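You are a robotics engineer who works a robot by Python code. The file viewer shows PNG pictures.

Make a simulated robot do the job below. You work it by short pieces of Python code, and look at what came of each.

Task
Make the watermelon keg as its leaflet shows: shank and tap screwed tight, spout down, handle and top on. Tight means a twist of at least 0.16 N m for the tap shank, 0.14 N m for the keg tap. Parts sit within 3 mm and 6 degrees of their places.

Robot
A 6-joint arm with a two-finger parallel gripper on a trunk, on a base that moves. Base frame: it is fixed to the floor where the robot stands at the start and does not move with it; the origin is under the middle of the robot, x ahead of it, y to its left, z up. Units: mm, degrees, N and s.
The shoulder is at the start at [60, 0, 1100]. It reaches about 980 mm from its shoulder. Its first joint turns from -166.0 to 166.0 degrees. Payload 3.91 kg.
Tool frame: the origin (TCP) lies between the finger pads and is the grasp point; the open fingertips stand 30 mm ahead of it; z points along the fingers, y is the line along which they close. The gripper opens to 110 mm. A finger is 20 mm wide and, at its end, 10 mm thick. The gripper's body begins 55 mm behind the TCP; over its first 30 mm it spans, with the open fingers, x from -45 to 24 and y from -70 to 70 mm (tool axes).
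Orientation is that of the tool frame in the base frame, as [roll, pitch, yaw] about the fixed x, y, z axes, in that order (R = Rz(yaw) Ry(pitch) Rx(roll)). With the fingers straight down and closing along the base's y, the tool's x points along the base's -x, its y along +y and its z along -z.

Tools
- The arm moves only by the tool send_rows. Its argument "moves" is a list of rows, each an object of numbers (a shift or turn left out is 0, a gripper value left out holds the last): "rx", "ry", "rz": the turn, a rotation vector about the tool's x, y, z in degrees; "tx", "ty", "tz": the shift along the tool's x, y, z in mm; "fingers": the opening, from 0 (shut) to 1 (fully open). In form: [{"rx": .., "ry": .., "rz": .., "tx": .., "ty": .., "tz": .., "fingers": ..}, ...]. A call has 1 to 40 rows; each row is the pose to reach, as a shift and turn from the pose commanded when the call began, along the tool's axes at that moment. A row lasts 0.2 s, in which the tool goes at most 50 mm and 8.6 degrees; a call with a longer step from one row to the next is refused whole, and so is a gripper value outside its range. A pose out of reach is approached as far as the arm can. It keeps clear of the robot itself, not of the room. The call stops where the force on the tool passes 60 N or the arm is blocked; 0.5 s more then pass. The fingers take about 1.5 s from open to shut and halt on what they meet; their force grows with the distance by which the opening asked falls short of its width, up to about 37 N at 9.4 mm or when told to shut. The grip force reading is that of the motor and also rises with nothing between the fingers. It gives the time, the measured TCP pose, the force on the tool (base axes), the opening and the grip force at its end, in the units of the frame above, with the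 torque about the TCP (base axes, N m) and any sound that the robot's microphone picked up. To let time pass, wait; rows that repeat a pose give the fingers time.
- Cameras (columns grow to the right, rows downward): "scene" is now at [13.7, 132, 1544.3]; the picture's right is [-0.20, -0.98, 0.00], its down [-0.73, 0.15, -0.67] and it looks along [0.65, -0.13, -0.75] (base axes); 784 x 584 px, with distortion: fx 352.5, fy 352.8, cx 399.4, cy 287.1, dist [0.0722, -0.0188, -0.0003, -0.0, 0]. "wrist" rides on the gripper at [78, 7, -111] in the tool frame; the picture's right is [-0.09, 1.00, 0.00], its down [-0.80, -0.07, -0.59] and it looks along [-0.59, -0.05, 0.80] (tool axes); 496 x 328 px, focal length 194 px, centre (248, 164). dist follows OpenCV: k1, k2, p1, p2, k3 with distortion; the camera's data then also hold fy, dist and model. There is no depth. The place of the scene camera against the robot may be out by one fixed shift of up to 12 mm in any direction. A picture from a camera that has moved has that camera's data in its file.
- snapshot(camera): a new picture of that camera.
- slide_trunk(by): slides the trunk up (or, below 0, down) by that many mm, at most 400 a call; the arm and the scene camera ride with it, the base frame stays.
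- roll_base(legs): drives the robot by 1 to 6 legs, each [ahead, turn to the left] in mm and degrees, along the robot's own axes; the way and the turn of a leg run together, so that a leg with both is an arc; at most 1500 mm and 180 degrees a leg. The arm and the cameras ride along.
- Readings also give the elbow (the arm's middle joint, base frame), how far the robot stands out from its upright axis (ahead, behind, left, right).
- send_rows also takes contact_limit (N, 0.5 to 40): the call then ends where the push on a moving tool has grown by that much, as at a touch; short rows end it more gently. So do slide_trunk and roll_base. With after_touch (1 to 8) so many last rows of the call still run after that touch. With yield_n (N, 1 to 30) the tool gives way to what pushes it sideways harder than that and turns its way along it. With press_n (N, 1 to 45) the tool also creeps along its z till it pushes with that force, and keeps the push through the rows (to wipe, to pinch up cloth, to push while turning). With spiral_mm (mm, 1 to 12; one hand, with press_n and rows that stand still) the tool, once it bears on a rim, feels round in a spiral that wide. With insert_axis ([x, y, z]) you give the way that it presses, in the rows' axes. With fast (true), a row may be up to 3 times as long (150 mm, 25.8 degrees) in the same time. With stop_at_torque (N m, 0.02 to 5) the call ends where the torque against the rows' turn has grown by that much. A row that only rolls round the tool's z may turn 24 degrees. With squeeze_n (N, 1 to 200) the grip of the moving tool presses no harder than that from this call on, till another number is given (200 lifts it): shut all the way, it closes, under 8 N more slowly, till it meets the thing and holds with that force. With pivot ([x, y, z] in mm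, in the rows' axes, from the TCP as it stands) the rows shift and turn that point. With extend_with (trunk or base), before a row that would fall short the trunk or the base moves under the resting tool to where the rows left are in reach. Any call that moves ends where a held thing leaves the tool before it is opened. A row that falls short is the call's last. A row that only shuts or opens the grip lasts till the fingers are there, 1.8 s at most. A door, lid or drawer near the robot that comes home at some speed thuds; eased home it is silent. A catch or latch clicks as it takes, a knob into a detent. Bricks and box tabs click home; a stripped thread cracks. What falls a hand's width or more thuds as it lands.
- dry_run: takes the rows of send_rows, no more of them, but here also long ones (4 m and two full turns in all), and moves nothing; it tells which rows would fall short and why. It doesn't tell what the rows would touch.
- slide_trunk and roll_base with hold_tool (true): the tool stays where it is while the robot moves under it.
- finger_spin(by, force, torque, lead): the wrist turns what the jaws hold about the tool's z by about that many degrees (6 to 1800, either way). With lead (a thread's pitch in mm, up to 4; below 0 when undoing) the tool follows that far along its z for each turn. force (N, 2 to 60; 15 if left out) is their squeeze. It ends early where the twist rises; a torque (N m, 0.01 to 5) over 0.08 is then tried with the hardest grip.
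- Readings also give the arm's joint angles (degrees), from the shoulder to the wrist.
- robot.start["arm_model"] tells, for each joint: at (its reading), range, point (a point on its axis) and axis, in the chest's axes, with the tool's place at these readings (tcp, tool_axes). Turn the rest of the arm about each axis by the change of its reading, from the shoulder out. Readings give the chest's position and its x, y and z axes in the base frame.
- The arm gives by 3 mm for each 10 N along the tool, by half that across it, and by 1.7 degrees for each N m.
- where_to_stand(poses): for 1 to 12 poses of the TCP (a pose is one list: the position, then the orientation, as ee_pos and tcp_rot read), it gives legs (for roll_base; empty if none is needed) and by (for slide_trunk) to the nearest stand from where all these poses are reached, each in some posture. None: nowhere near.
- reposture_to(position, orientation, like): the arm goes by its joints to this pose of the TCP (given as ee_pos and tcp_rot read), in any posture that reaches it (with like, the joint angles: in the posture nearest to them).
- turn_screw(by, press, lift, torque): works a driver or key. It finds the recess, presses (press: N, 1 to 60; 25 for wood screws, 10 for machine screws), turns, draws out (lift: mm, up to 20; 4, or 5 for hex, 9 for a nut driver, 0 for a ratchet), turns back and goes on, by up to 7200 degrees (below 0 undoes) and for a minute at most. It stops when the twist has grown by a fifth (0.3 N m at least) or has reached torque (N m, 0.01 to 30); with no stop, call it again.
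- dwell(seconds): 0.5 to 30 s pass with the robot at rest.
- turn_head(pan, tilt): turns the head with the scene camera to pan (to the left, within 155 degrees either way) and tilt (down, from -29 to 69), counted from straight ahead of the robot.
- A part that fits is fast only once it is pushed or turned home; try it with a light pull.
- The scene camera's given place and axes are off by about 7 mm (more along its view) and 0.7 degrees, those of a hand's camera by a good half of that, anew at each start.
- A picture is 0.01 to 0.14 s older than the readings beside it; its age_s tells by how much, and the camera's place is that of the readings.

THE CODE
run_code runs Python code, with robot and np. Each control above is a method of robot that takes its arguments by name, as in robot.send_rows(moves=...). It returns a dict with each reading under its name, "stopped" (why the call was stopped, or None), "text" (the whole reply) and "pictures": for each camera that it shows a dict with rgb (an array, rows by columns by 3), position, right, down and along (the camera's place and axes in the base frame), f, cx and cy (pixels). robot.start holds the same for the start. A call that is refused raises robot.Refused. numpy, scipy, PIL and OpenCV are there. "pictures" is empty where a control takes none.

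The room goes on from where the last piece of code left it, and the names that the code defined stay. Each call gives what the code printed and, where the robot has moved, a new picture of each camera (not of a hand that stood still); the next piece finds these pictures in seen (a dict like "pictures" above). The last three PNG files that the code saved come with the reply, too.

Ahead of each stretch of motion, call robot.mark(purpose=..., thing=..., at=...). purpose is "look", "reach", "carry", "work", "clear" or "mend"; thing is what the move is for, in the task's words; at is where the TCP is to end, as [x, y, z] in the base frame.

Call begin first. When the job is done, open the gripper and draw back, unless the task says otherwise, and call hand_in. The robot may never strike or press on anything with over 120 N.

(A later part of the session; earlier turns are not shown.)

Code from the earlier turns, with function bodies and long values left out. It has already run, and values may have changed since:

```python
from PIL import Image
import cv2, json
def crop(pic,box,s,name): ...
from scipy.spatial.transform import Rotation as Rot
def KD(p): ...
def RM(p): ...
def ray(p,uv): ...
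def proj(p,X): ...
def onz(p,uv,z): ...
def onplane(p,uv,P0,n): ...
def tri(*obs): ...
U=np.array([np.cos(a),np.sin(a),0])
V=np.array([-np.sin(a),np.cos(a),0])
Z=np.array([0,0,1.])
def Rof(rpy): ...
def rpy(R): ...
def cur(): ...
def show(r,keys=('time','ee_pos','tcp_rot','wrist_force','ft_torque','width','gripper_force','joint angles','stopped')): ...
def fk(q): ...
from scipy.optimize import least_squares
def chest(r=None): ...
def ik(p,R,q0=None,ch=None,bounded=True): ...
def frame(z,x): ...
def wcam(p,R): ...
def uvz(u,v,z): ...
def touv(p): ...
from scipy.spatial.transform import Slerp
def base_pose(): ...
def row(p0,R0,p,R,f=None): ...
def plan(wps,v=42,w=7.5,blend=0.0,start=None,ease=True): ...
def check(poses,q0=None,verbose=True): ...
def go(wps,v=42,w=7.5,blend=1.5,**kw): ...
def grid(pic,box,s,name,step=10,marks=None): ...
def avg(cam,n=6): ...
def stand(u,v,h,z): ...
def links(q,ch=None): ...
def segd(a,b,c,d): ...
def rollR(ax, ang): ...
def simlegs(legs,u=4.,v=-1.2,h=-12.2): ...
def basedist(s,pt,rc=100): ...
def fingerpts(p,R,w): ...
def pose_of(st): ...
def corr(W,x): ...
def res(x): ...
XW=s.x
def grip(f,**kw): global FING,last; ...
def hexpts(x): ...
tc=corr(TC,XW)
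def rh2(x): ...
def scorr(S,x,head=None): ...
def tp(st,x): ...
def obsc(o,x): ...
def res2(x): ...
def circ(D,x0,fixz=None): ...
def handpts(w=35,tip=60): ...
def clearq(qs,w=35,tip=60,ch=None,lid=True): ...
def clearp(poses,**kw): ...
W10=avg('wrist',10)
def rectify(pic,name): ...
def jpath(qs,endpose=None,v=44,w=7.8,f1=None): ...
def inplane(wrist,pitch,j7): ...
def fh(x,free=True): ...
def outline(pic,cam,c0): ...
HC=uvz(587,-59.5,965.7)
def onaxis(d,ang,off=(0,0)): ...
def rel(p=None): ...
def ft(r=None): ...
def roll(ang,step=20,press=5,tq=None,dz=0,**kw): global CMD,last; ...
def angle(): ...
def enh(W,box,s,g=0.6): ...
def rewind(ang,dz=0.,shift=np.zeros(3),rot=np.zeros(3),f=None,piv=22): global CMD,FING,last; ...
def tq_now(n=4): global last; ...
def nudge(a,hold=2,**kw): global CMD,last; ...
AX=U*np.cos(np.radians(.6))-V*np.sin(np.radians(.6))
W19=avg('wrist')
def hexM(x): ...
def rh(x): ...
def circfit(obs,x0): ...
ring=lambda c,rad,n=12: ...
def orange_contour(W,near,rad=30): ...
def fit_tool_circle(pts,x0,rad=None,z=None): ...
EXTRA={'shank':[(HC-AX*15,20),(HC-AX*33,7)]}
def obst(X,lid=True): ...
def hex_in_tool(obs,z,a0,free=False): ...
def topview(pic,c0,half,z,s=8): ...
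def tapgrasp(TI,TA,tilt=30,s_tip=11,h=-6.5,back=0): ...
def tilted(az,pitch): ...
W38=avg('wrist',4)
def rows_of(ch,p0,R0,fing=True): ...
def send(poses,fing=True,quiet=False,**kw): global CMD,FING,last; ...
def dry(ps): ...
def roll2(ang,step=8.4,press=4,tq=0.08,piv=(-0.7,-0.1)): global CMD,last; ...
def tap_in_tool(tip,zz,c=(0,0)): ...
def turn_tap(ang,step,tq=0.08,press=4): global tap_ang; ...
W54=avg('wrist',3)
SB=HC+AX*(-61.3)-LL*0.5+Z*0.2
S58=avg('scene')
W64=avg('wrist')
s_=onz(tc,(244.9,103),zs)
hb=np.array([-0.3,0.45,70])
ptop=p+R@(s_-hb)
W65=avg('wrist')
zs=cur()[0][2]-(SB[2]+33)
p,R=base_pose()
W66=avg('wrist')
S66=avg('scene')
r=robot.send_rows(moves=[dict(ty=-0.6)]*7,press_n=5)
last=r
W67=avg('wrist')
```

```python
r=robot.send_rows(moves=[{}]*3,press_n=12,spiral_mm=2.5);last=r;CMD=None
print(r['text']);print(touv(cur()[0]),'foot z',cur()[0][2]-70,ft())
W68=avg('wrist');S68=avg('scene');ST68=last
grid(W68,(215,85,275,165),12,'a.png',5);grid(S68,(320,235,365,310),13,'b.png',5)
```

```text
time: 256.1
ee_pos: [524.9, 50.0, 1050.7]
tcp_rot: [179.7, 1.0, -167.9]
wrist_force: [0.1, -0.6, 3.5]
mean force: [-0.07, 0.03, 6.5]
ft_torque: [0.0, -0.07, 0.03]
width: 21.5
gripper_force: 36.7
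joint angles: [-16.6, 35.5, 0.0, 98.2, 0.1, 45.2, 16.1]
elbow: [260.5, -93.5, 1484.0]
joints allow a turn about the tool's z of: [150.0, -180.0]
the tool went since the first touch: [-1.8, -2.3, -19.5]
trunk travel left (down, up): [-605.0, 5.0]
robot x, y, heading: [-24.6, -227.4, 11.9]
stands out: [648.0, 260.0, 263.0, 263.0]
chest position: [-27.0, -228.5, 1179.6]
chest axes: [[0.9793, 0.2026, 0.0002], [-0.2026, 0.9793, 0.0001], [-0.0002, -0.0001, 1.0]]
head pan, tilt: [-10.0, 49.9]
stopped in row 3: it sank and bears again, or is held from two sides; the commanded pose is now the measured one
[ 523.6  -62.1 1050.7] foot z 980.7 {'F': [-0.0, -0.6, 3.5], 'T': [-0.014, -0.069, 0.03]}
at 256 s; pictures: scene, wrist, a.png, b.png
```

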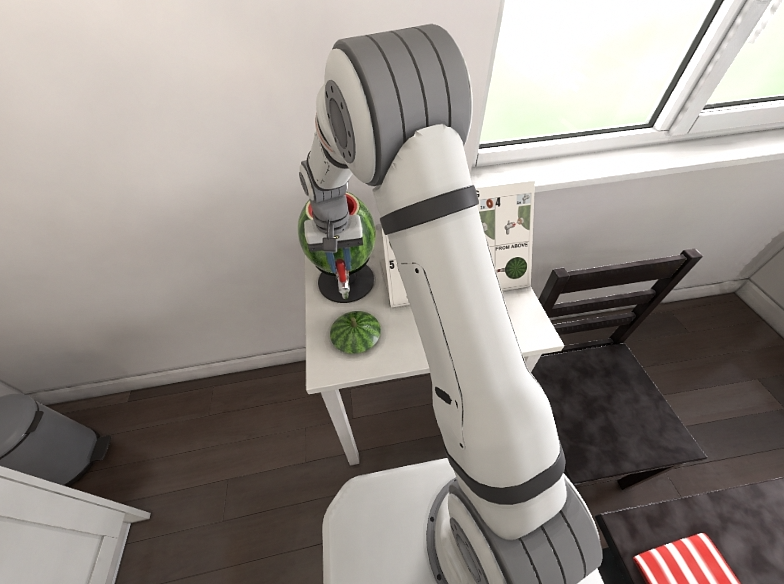

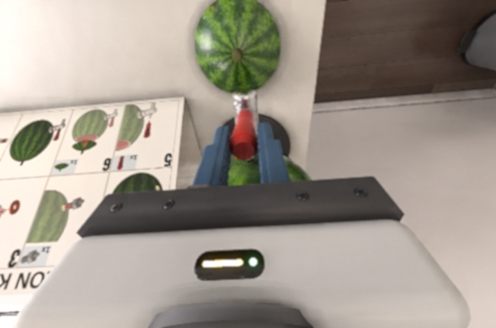

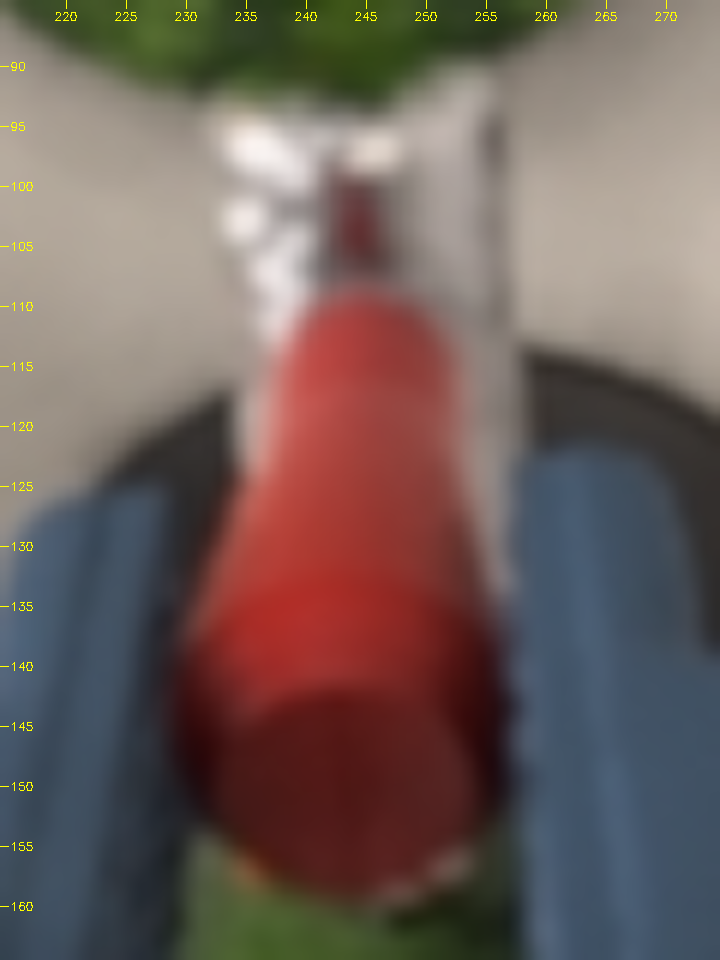

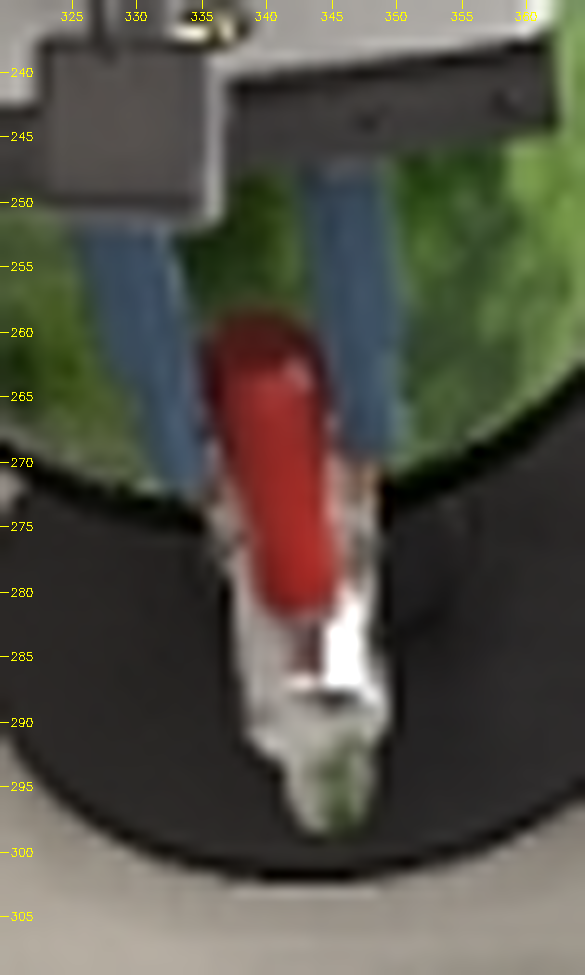

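```python
robot.mark(purpose='work',thing='handle',at=cur()[0].tolist())
r=robot.send_rows(moves=[dict(tz=-1.1),dict(tz=-2.2),dict(tz=-2.2),dict(tz=-2.2)]);last=r;print(touv(cur()[0]),ft(),r.get('mean force'))
W69=avg('wrist',4);grid(W69,(215,85,275,165),10,'a.png',5)
```

```text
[ 523.1  -61.9 1050.8] {'F': [0.3, 1.1, 0.2], 'T': [-0.051, -0.051, 0.0]} [1.05, -0.29, 1.01]
at 257 s; pictures: scene, wrist, a.png
```

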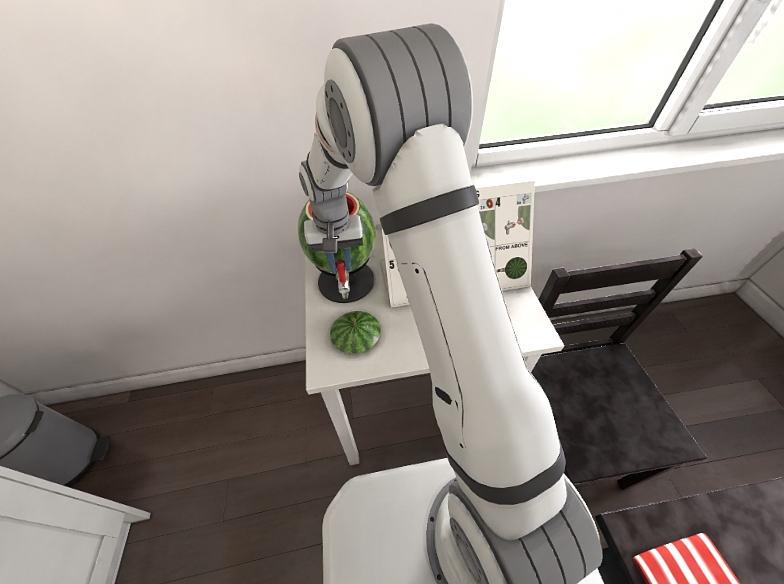

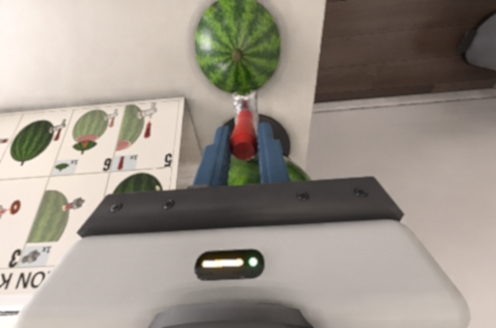

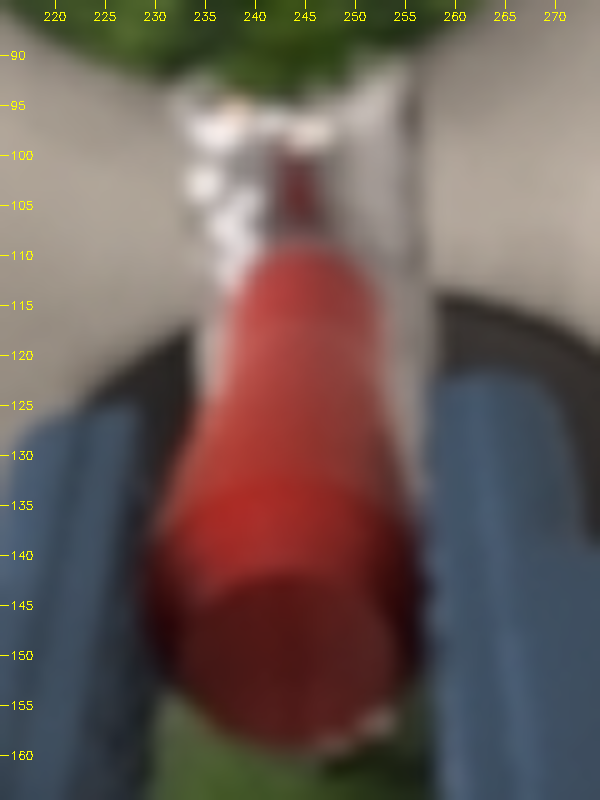

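```python
r=robot.send_rows(moves=[dict(tz=-1.4),dict(tz=-1.4),dict(tz=-1.4)]);last=r;print(touv(cur()[0]),ft(),r.get('mean force'))
S70=avg('scene');W70=avg('wrist',4)
def shift(a,b,box):
    x0,y0,x1,y1=box
    A=cv2.cvtColor(a['rgb'],cv2.COLOR_RGB2GRAY).astype(np.float32)[y0:y1,x0:x1];B=cv2.cvtColor(b['rgb'],cv2.COLOR_RGB2GRAY).astype(np.float32)[y0:y1,x0:x1]
    M=np.eye(2,3,dtype=np.float32)
    try: cc,M=cv2.findTransformECC(A,B,M,cv2.MOTION_TRANSLATION,(3,100,1e-6),None,1)
    except Exception as e: return None
    return np.round(M[:,2],2).tolist(),round(cc,3)
for nm,box in dict(nose=(335,285,353,301),melonL=(296,228,312,262),melonR=(362,225,378,262),foot=(316,275,334,304),lid=(328,308,384,356),leaf=(500,180,536,290)).items():
    print(nm,shift(S66,S68,box),shift(S66,S70,box))
grid(W70,(215,85,275,165),10,'a.png',5)
```

```text
[ 522.7  -62.6 1051.1] {'F': [-0.1, -0.8, 0.0], 'T': [-0.031, -0.004, -0.01]} [1.29, 0.02, -0.67]
nose ([0.5699999928474426, 0.7400000095367432], 0.947) ([0.4399999976158142, 0.6899999976158142], 0.947)
melonL ([2.7699999809265137, 8.0], 0.838) ([2.630000114440918, 8.180000305175781], 0.845)
melonR ([0.009999999776482582, -0.009999999776482582], 0.918) ([-0.029999999329447746, 0.03999999910593033], 0.923)
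foot ([-0.019999999552965164, -0.029999999329447746], 1.0) ([-0.05000000074505806, -0.05999999865889549], 0.999)
lid ([0.0, -0.029999999329447746], 0.997) ([0.009999999776482582, 0.029999999329447746], 0.995)
leaf ([0.03999999910593033, -0.03999999910593033], 0.995) ([0.09000000357627869, 0.009999999776482582], 0.994)
at 258 s; pictures: scene, wrist, a.png
```

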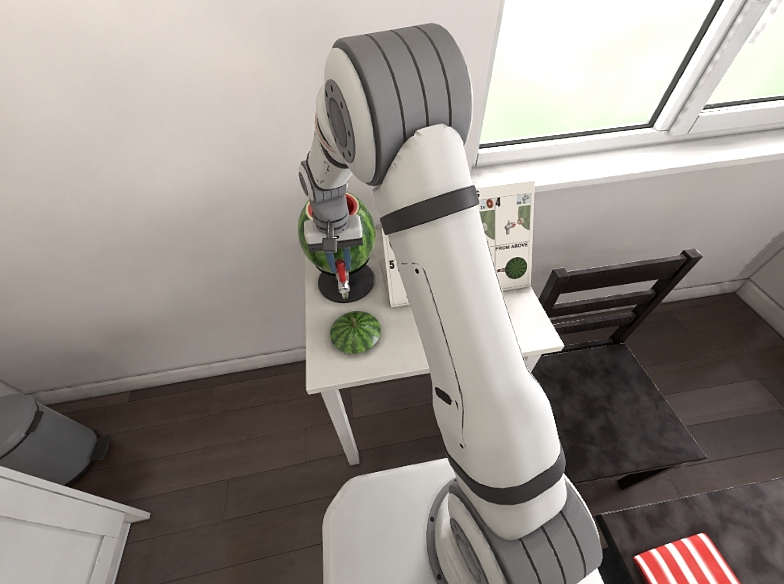

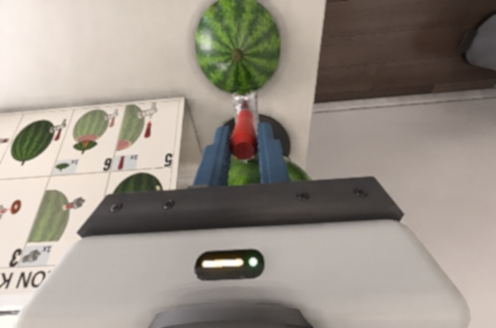

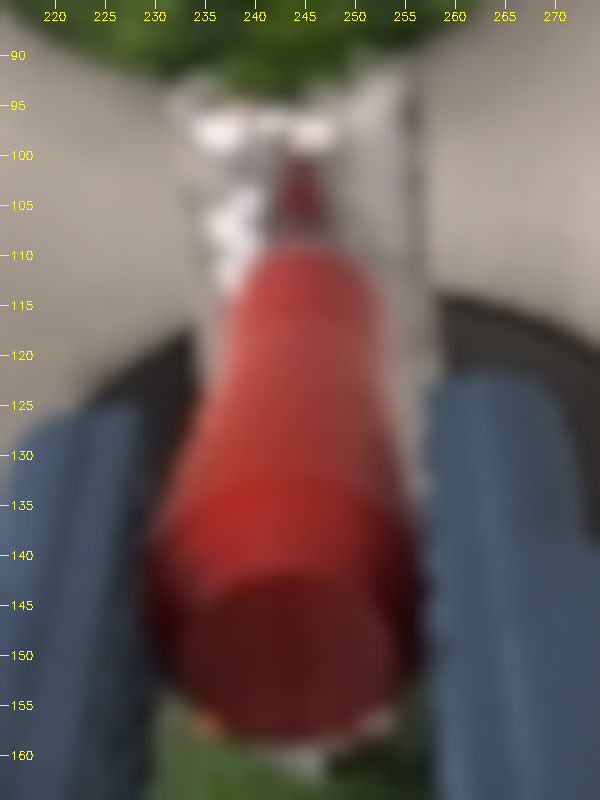

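```python
r=robot.send_rows(moves=[dict(tz=-1.5),dict(tz=-1.5),dict(tz=-1.5),dict(tz=-1.5)]);last=r;print(touv(cur()[0]),ft(),r.get('mean force'),r['tcp_rot'])
S71=avg('scene');W71=avg('wrist',4)
print(shift(S66,S71,(335,285,353,301)))
print('hand pic shift: tap',shift(W70,W71,(230,92,260,108)),'lid',shift(W70,W71,(200,10,275,85)))
grid(W71,(215,85,275,165),10,'a.png',5)
```

```text
[ 522.7  -59.9 1053.5] {'F': [0.3, -0.1, 0.2], 'T': [0.01, -0.002, 0.0]} [-0.08, 0.16, -0.49] [179.7, 0.9, -167.9]
([0.5, 0.6700000166893005], 0.953)
hand pic shift: tap ([-0.05000000074505806, -0.7099999785423279], 0.953) lid ([-0.05000000074505806, -0.2199999988079071], 0.992)
at 259 s; pictures: scene, wrist, a.png
```

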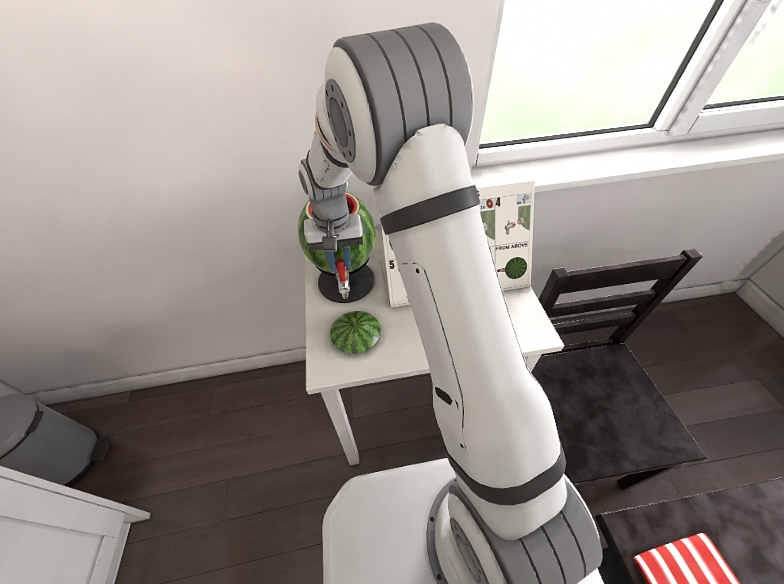

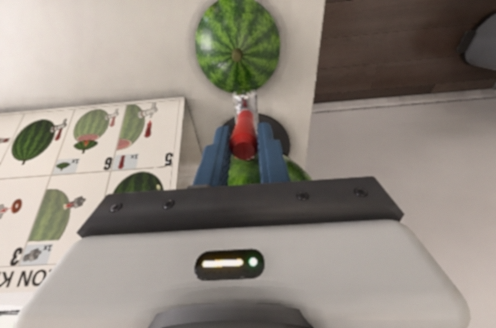

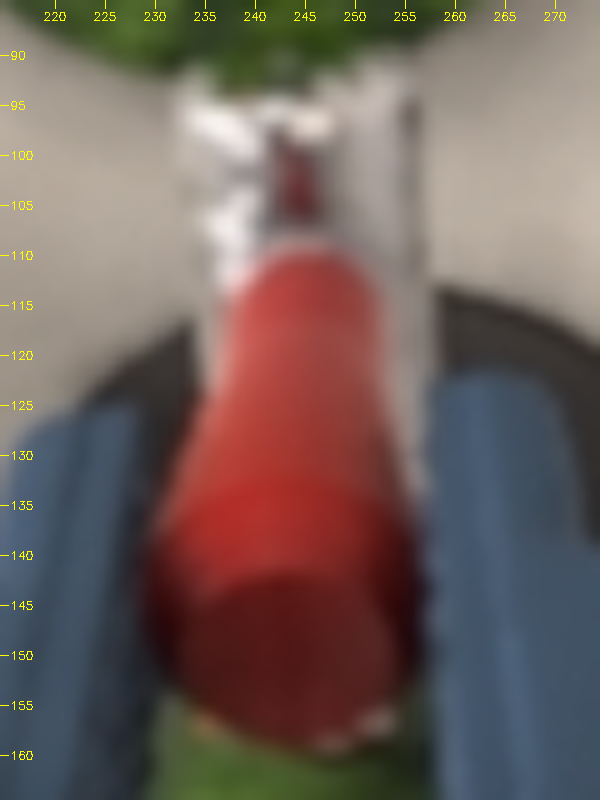

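```python
S71=avg('scene',12)
def big(S,box,s): 
    x0,y0,x1,y1=box;return cv2.resize(np.ascontiguousarray(S['rgb'][y0:y1,x0:x1]),None,fx=s,fy=s,interpolation=cv2.INTER_CUBIC)
box=(295,215,380,305)
Image.fromarray(np.hstack([big(S66,box,7),big(S71,box,7)])).save('a.png')
def hp(S):
    g=np.log(S['rgb'][...,1].astype(np.float32)+10);h=cv2.GaussianBlur(g,(0,0),.7)-cv2.GaussianBlur(g,(0,0),3)
    return dict(rgb=np.clip(128+h*400,0,255).astype(np.uint8)[...,None].repeat(3,2))
for bx in [(308,248,322,260),(354,250,366,262),(353,256,362,266),(365,228,372,245),(340,290,350,300),(333,268,338,280),(345,266,351,280)]:
    print(bx,shift(hp(S66),hp(S71),bx))
```

```text
(308, 248, 322, 260) ([0.5199999809265137, 1.6799999475479126], 0.894)
(354, 250, 366, 262) ([0.17000000178813934, 0.3199999928474426], 0.893)
(353, 256, 362, 266) ([-0.009999999776482582, 0.05999999865889549], 0.974)
(365, 228, 372, 245) ([0.2800000011920929, 0.1599999964237213], 0.876)
(340, 290, 350, 300) ([0.4099999964237213, 0.5400000214576721], 0.96)
(333, 268, 338, 280) ([0.23000000417232513, 0.12999999523162842], 0.886)
(345, 266, 351, 280) ([0.4699999988079071, 0.05999999865889549], 0.894)
at 259 s; pictures: a.png
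```

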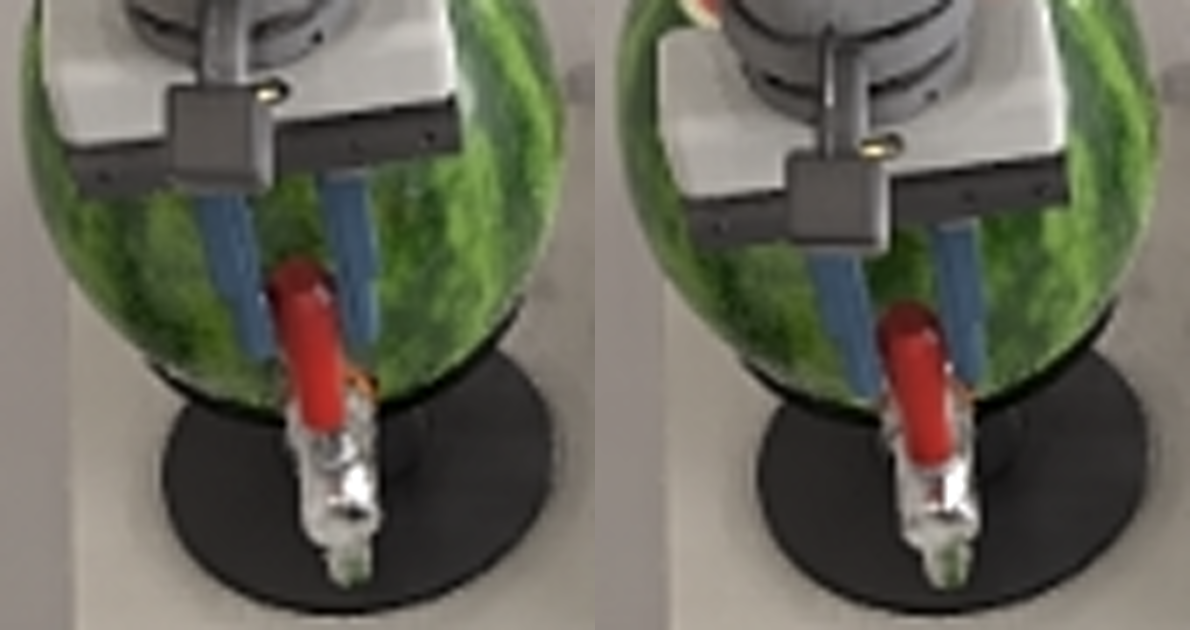

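```python
robot.mark(purpose='work',thing='handle',at=(cur()[0]-Z*2).tolist())
r=robot.send_rows(moves=[dict(tz=-5),dict(tz=-12),dict(tz=-19)],contact_limit=6);last=r;print(touv(cur()[0]),ft(),r['stopped'])
W72=avg('wrist',4);ST72=last
r=robot.send_rows(moves=[dict(tz=2.*i) for i in range(1,14)],contact_limit=3);last=r;print(touv(cur()[0]),'foot',cur()[0][2]-70,ft(),r['stopped'],[l for l in r['text'].split('\n') if 'sound' in l or 'heard' in l])
W73=avg('wrist',4);ST73=last
grid(W72,(215,85,275,135),12,'a.png',5);grid(W73,(215,85,275,135),12,'b.png',5)
```

```text
[ 523.5  -62.3 1072.8] {'F': [-0.2, 0.2, 0.4], 'T': [0.012, 0.008, -0.02]} None
[ 524.   -61.5 1050.2] foot 980.2 {'F': [0.6, -0.1, 1.1], 'T': [0.024, 0.016, 0.0]} stopped in row 13: the force on the tool changed by as much as was asked; the commanded pose now lies on the row's line, as far along as the tool got []
at 263 s; pictures: scene, wrist, a.png, b.png
```

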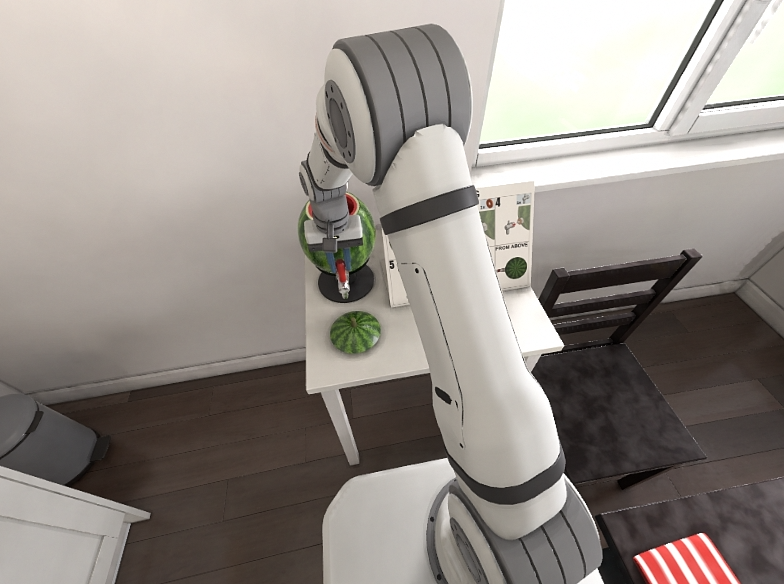

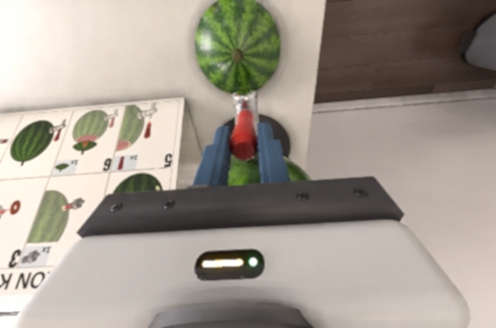

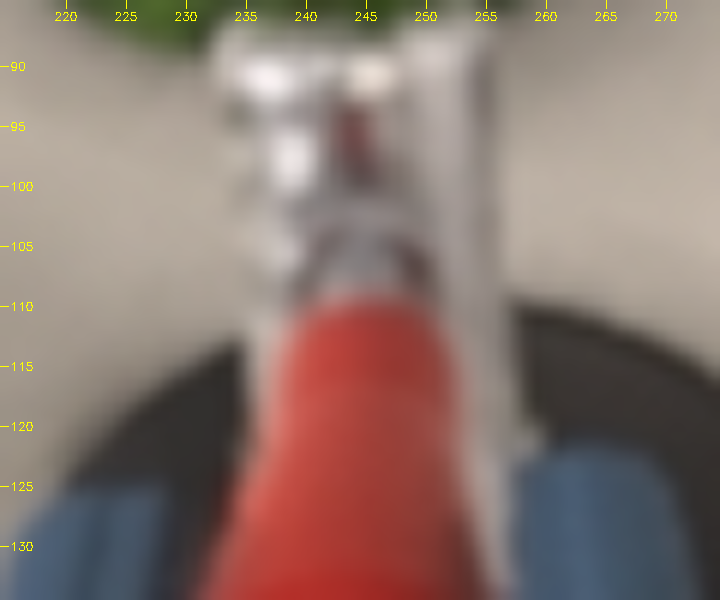

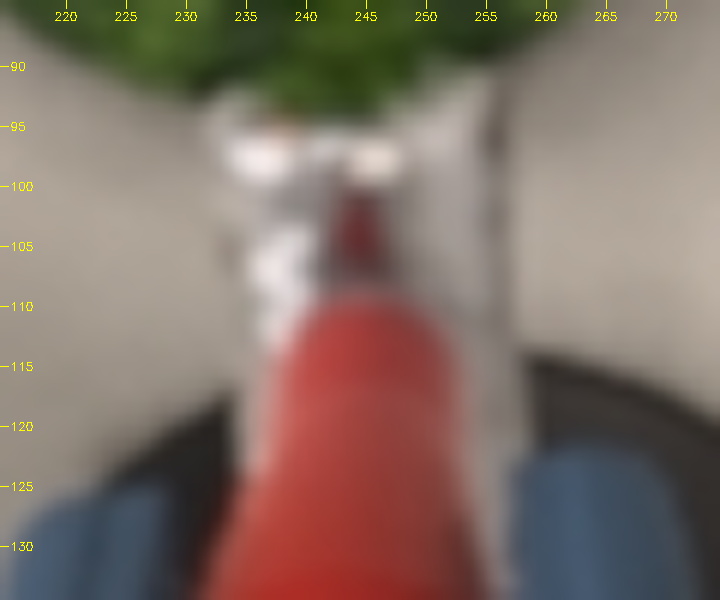

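```python
Sa=avg('scene',8)
r=robot.send_rows(moves=[{}]*6,press_n=8);last=r;print(touv(cur()[0]),'foot',cur()[0][2]-70,ft(),r.get('mean force'),r['stopped'],[l for l in r['text'].split('\n') if 'sound' in l or 'heard' in l])
Sb=avg('scene',8);Wb=avg('wrist',4)
print('nose vs before',shift(Sa,Sb,(335,285,353,301)),'vs first touch',shift(S66,Sb,(335,285,353,301)),'tap in hand pic',shift(W73,Wb,(230,92,260,108)))
for k in range(4):
    r=robot.send_rows(moves=[dict(tz=-1.5)]*3);last=r;Wc=avg('wrist',4)
    sh=shift(Wb,Wc,(230,92,260,108));F=r.get('mean force')
    print(k,round(cur()[0][2],1),F,'tap in hand pic',sh)
    if F[2]<-2.5 or sh[0][1]<-0.45: break
```

```text
[ 523.2  -62.1 1049.2] foot 979.2 {'F': [-1.8, 0.1, 7.3], 'T': [0.008, 0.09, 0.01]} [-1.62, -0.49, 5.57] None []
nose vs before ([-0.12999999523162842, 0.3100000023841858], 0.956) vs first touch ([0.4300000071525574, 0.9599999785423279], 0.936) tap in hand pic ([-0.05000000074505806, -0.11999999731779099], 0.971)
0 1050.2 [-1.17, 0.08, 5.49] tap in hand pic ([0.07000000029802322, -0.4099999964237213], 0.94)
1 1050.3 [-0.17, -0.52, 2.51] tap in hand pic ([0.07000000029802322, -0.4000000059604645], 0.935)
2 1050.3 [-0.41, -0.63, 0.94] tap in hand pic ([0.09000000357627869, -0.4000000059604645], 0.935)
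3 1051.1 [-0.14, -0.15, -0.5] tap in hand pic ([0.15000000596046448, -0.7400000095367432], 0.934)
at 267 s; pictures: scene, wrist
```

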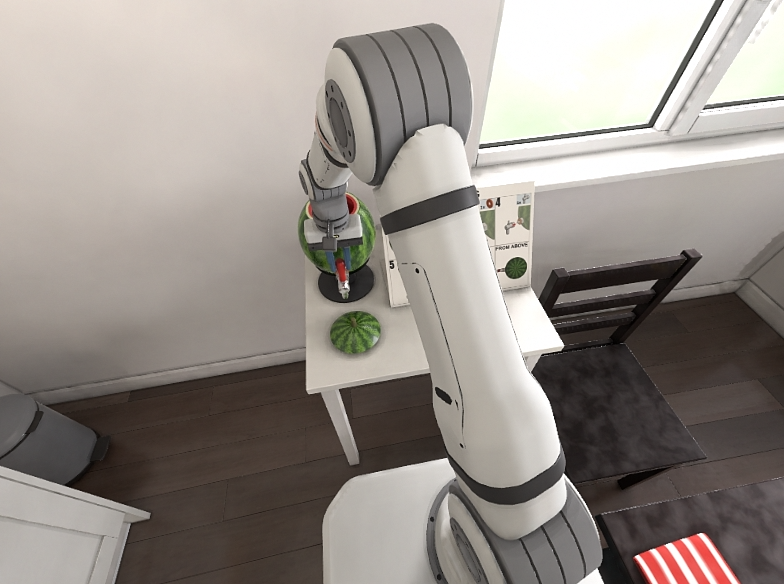

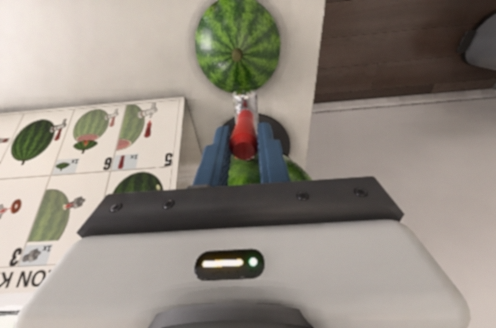

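```python
robot.mark(purpose='clear',thing='handle',at=uvz(430,-64,1020).tolist())
r=robot.send_rows(moves=[dict(tz=1.6)]);last=r;print(touv(cur()[0]),ft())
r=grip(0.36);CMD=None
EXTRA['handle']=[(uvz(524,-61,z),11) for z in(990,1010,1035)]
p,R=cur();azp=np.degrees(np.arctan2(-64-touv(chest()[0])[1],430-(touv(chest()[0])[0]+60)));print(azp)
Rm=tilted(6,42);pm=uvz(425,-66,1015)
ps=plan([(p+Z*38,R),(uvz(475,-63,1085),Slerp([0,1],Rot.from_matrix([R,Rm]))(0.3).as_matrix()),(pm,Rm)],v=32,blend=0.7)
cl=clearp(ps[2:],w=40,tip=-60);print(cl)
for p_,R_,_ in ps: print(touv(p_+R_[:,2]*30))
```

```text
[ 524.   -61.3 1050.3] {'F': [-0.9, -0.2, 0.0], 'T': [-0.024, -0.016, 0.0]}
{'time': 268.4, 'ee_pos': [525.2, 50.9, 1049.9], 'tcp_rot': [179.7, 0.8, -167.7], 'wrist_force': [-0.2, -0.2, 0.3], 'ft_torque': [-0.01, 0.01, -0.02], 'width': 39.6, 'gripper_force': 0.0, 'joint angles': [-16.6, 35.6, 0.0, 98.0, 0.0, 45.5, 16.1], 'stopped': None}
18.922051149558854
n 7 qmin [ -24.8   21.9  108.1 -155.2    7.7   18.8    0. ] qmax [-18.1  26.9 140.4  -3.   37.2 172.    0.3] end [ -24.8   26.9  140.4 -155.2   30.2  172.     0.3] maxstep [ 1.3  3.5  8.4 59.5 11.2 59.9]
{'melon': 85, 'leaf': 189, 'table': 186, 'wall': 380, 'lid': 126, 'shank': 96, 'tapm': 64, 'handle': 30, 'arm_melon': 190, 'arm_leaf': 291, 'arm_table': 369, 'arm_wall': 384, 'arm_lid': 282, 'arm_shank': 261, 'arm_tapm': 225, 'arm_handle': 188}
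[ 524.5  -61.1 1034.1]
[ 517.5  -61.3 1053.2]
[ 498.3  -61.9 1056.3]
[ 481.1  -62.5 1050. ]
[ 471.4  -62.9 1036.6]
[ 463.1  -63.3 1022.1]
[ 454.6  -63.6 1007.9]
[448.1 -63.8 997.5]
[445.  -63.9 992.7]
at 268 s; pictures: scene, wrist
```

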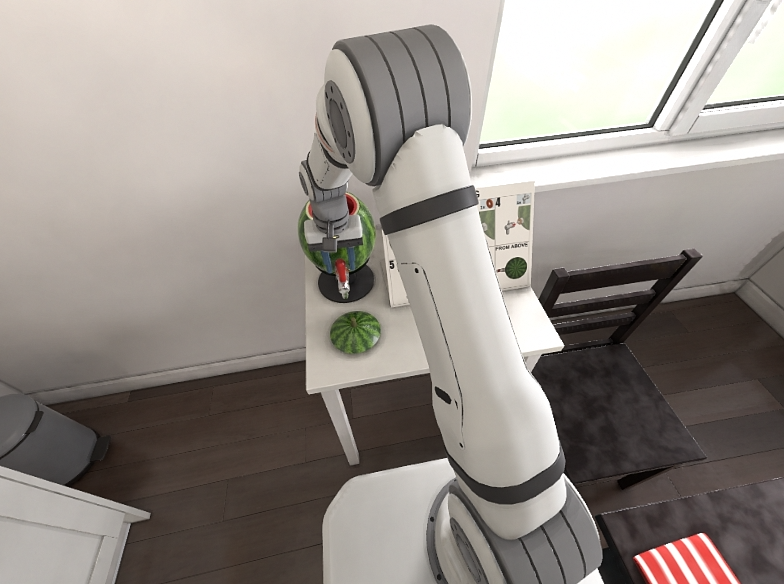

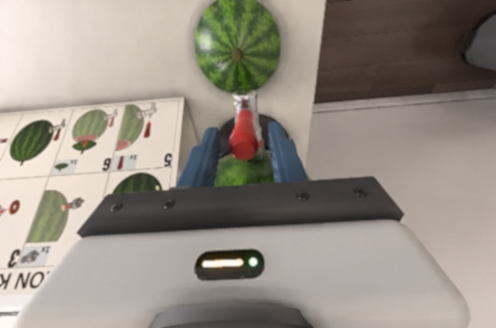

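```python
def rect2(cam,v0,v1,t0,t1,s=4):
    vs=np.linspace(v0,v1,int(abs(v1-v0)*s));ts=np.linspace(t1,t0,int(305*(t1-t0)*s))
    T_,V_=np.meshgrid(ts,vs,indexing='ij');G=(554+153*T_).reshape(-1,1)*U+V_.reshape(-1,1)*V+(800+261*T_).reshape(-1,1)*Z
    m=proj(cam,G).reshape(len(ts),len(vs),2).astype(np.float32);return cv2.remap(cam['rgb'],m[...,0],m[...,1],cv2.INTER_CUBIC)
Image.fromarray(np.hstack([rect2(corr(W,XW),-180,-290,0.45,0.92,4) for W in(W10,W54,W19)])).save('a.png')
Image.fromarray(np.hstack([rect2(corr(W,XW),-280,-595,0.0,0.5,4) for W in(W64,)])).save('b.png')
grid(W64,(195,0,285,90),11,'c.png')
```

```text
at 268 s; pictures: a.png, b.png, c.png
```

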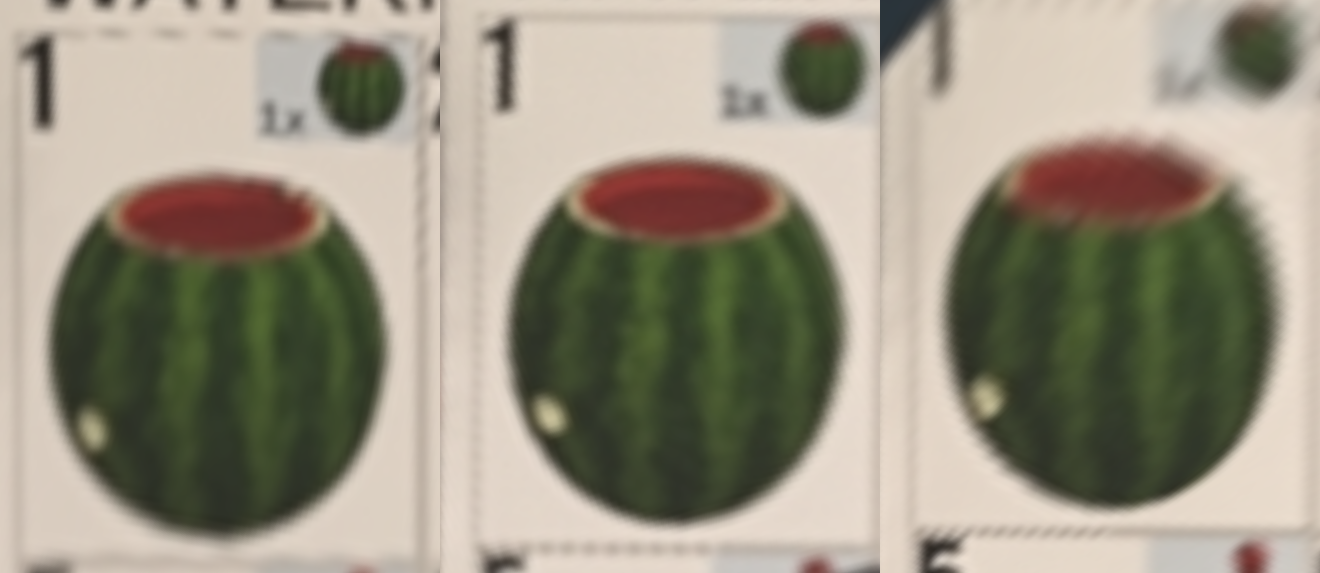

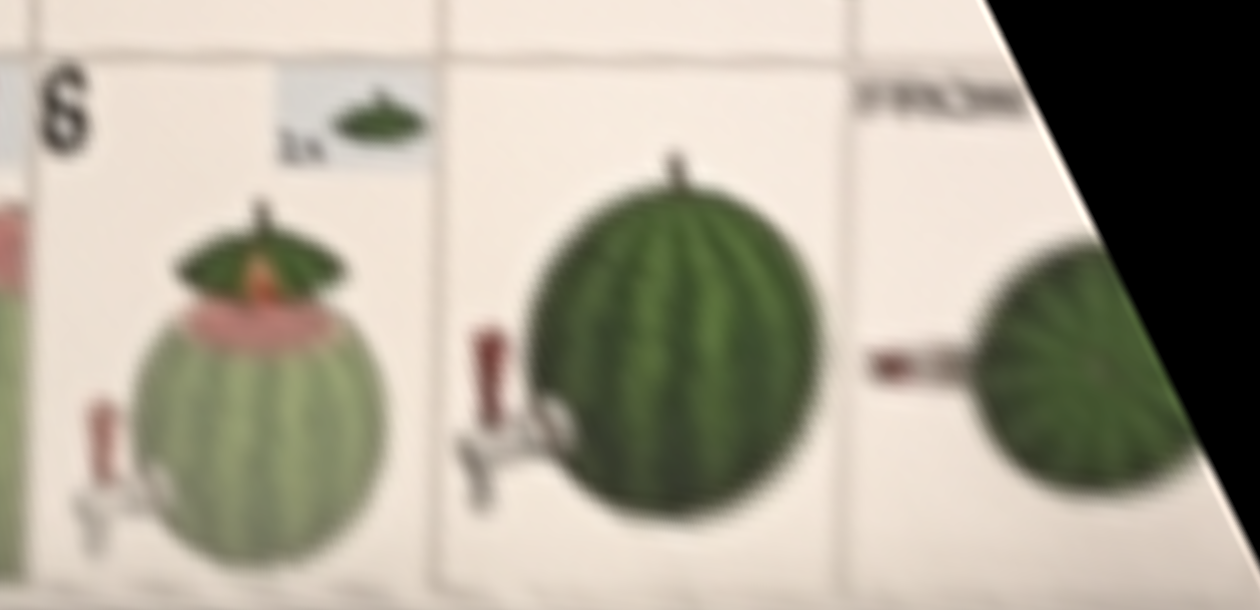

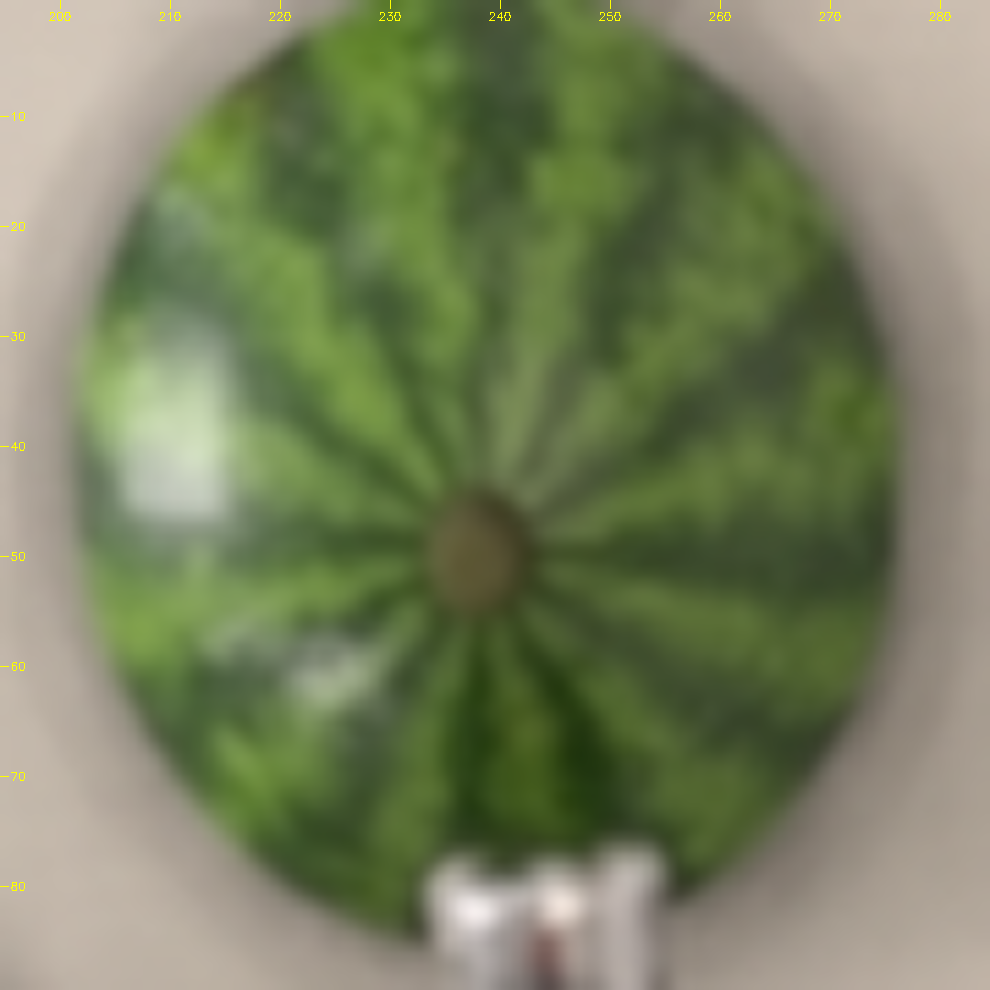

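```python
c38=corr(W38,XW);c64=corr(W64,XW);c66=corr(W66,XW)
X,e=tri((c38,(485.5,176)),(c64,(237.8,50.3)));print('stem top',touv(X),e)
LC=X.copy();n38=(LC-c38['position'])*[1,1,0]
for nm,uv in dict(rim=(396.5,121),plugtop=(417,120),plugbot=(423,108),stembase=(477,151),stemtopL=(474,176)).items():
    Y=onplane(c38,uv,LC,n38);print(nm,'r',round(np.linalg.norm((Y-LC)[:2]),1),'z',round(Y[2],1))
print('rim circle',circfit([(c64,[(201.3,42),(276.5,42),(210,13),(268,17),(208,68),(270,67),(222,81)])],[480,-68,812,68]))
def f_(x): return [np.linalg.norm(onz(c64,uv,812)-uvz(x[0],x[1],812))-x[2] for uv in [(201.3,42),(276.5,42),(210,13),(268,17),(208,68),(270,67),(222,81)]]
print(least_squares(f_,[480,-68,68]).x)
p,R=cur();qn=np.array(last['joint angles'])
qa,_=ik(p+Z*40,R);qb_,_=ik(uvz(478,-63,1088),tilted(17.5,10)@Rot.from_euler('z',10,degrees=True).as_matrix(),qa)
Rm=tilted(18.5,42);pm=uvz(440,-66,1020);qm,e=ik(pm,Rm,[-19,28,0,138,0,-25,0]);print(qa,qb_,qm,e)
ps,Q=jpath([qn,qa,qb_,qm],(pm,Rm),v=32);print(len(ps),clearq(Q[2:],w=40,tip=-60))
for (p_,R_,_),q in zip(ps,Q): print(touv(p_+R_[:,2]*30),q)
print(dry(ps))
```

```text
stem top [489.2 -69.5 867.1] [2.0, 2.0]
rim r 70.3 z 813.8
plugtop r 52.6 z 814.1
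plugbot r 48.6 z 802.4
stembase r 9.0 z 844.9
stemtopL r 8.7 z 868.3
rim circle ([451.6, -49.8, 1213.3, 0.0], array([0., 0., 0., 0., 0., 0., 0.]))
[489.6 -68.8  66.4]
[-16.6  32.4   0.   96.5   0.1  50.2  15.9] [-17.9  24.    0.  112.2   0.1  33.8   9.8] [-18.8  26.6   0.  138.9  -0.3 -27.5   0.1] 0.0
10 {'melon': 84, 'leaf': 193, 'table': 186, 'wall': 367, 'lid': 123, 'shank': 84, 'tapm': 50, 'handle': 36, 'arm_melon': 198, 'arm_leaf': 295, 'arm_table': 345, 'arm_wall': 369, 'arm_lid': 285, 'arm_shank': 246, 'arm_tapm': 210, 'arm_handle': 171}
[ 524.6  -60.9 1035.4] [-16.6  34.4   0.   97.2   0.   47.7  16.1]
[ 525.4  -60.3 1066.4] [-16.6  31.5   0.   96.7   0.1  50.1  15.8]
[ 505.4  -59.6 1077.4] [-17.3  26.1   0.  104.4   0.1  42.7  12.7]
[ 483.3  -61.1 1058.4] [-17.8  24.    0.  112.    0.1  34.    9.9]
[ 469.5  -62.9 1032. ] [-18.1  24.    0.  118.3   0.   24.3   7.5]
[ 456.2  -64.4 1007.3] [-18.5  24.2   0.  125.5  -0.   11.1   4.8]
[450.3 -64.3 994.1] [-18.7  24.7   0.  131.6  -0.1  -2.6   2.6]
[451.8 -62.6 991.7] [-18.8  25.4   0.  135.8  -0.2 -15.    1.1]
[456.3 -60.7 995. ] [-18.8  26.2   0.  138.1  -0.2 -23.6   0.4]
[459.  -59.6 997.7] [-18.8  26.6   0.  138.9  -0.3 -27.5   0.1]
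every row is in reach
at 268 s; pictures: scene, wrist
```

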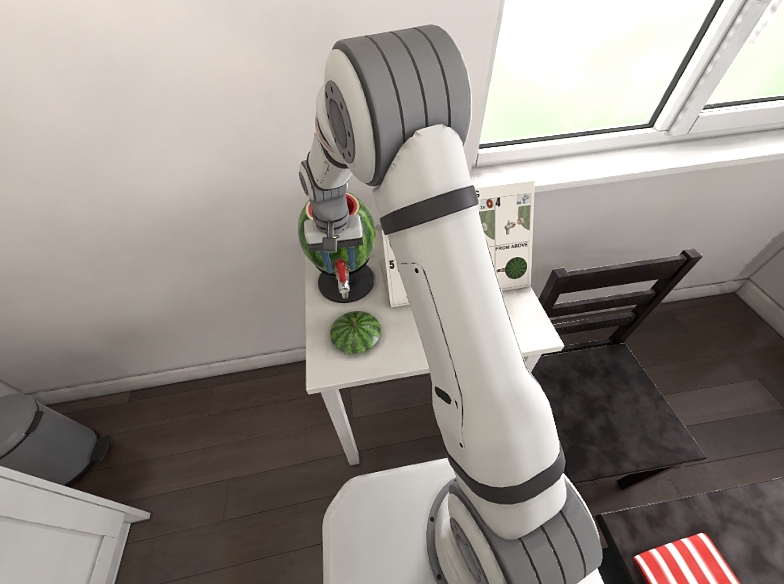

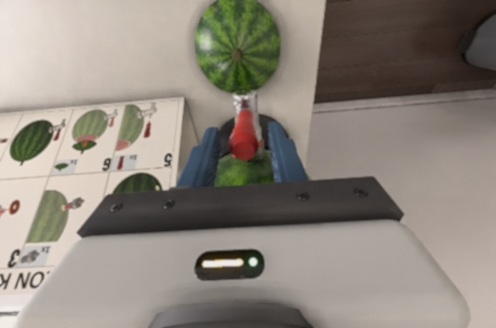

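```python
robot.mark(purpose='reach',thing='top',at=pm.tolist())
r=send(ps)
W74=avg('wrist',10);S74=avg('scene',10);ST74=last;c74=corr(W74,XW)
mk=[SB+Z*16.5,SB-AX*19,SB-AX*8-Z*42,HC-AX*25+Z*15]
grid(W74,(185,90,285,190),10,'a.png',5,marks=proj(c74,mk))
grid(S74,(292,185,385,310),8,'b.png',10)
for bx in [(300,205,330,255),(350,215,376,262),(315,190,360,226),(335,286,353,301)]: print(bx,shift(S58,S74,bx))
print('leaf',shift(S58,S74,(378,196,420,300)),touv(S58['position']),touv(S74['position']))
```

```text
{'time': 270.9, 'ee_pos': [444.3, 27.4, 1020.6], 'tcp_rot': [179.9, 42.2, -149.6], 'wrist_force': [0.0, 0.2, -0.6], 'ft_torque': [0.0, 0.0, 0.0], 'width': 39.6, 'gripper_force': 0.1, 'joint angles': [-18.9, 26.4, 0.0, 139.1, 0.2, -27.7, 0.0], 'stopped': None}
(300, 205, 330, 255) ([0.11999999731779099, 0.5], 0.988)
(350, 215, 376, 262) None
(315, 190, 360, 226) ([-5.190000057220459, 1.2400000095367432], 0.71)
(335, 286, 353, 301) ([5.71999979019165, 2.4800000190734863], 0.488)
leaf ([2.7200000286102295, -10.5600004196167], 0.492) [ -59.6  -82.7 1621.1] [ -61.4  -82.7 1621.2]
at 271 s; pictures: scene, wrist, a.png, b.png
```

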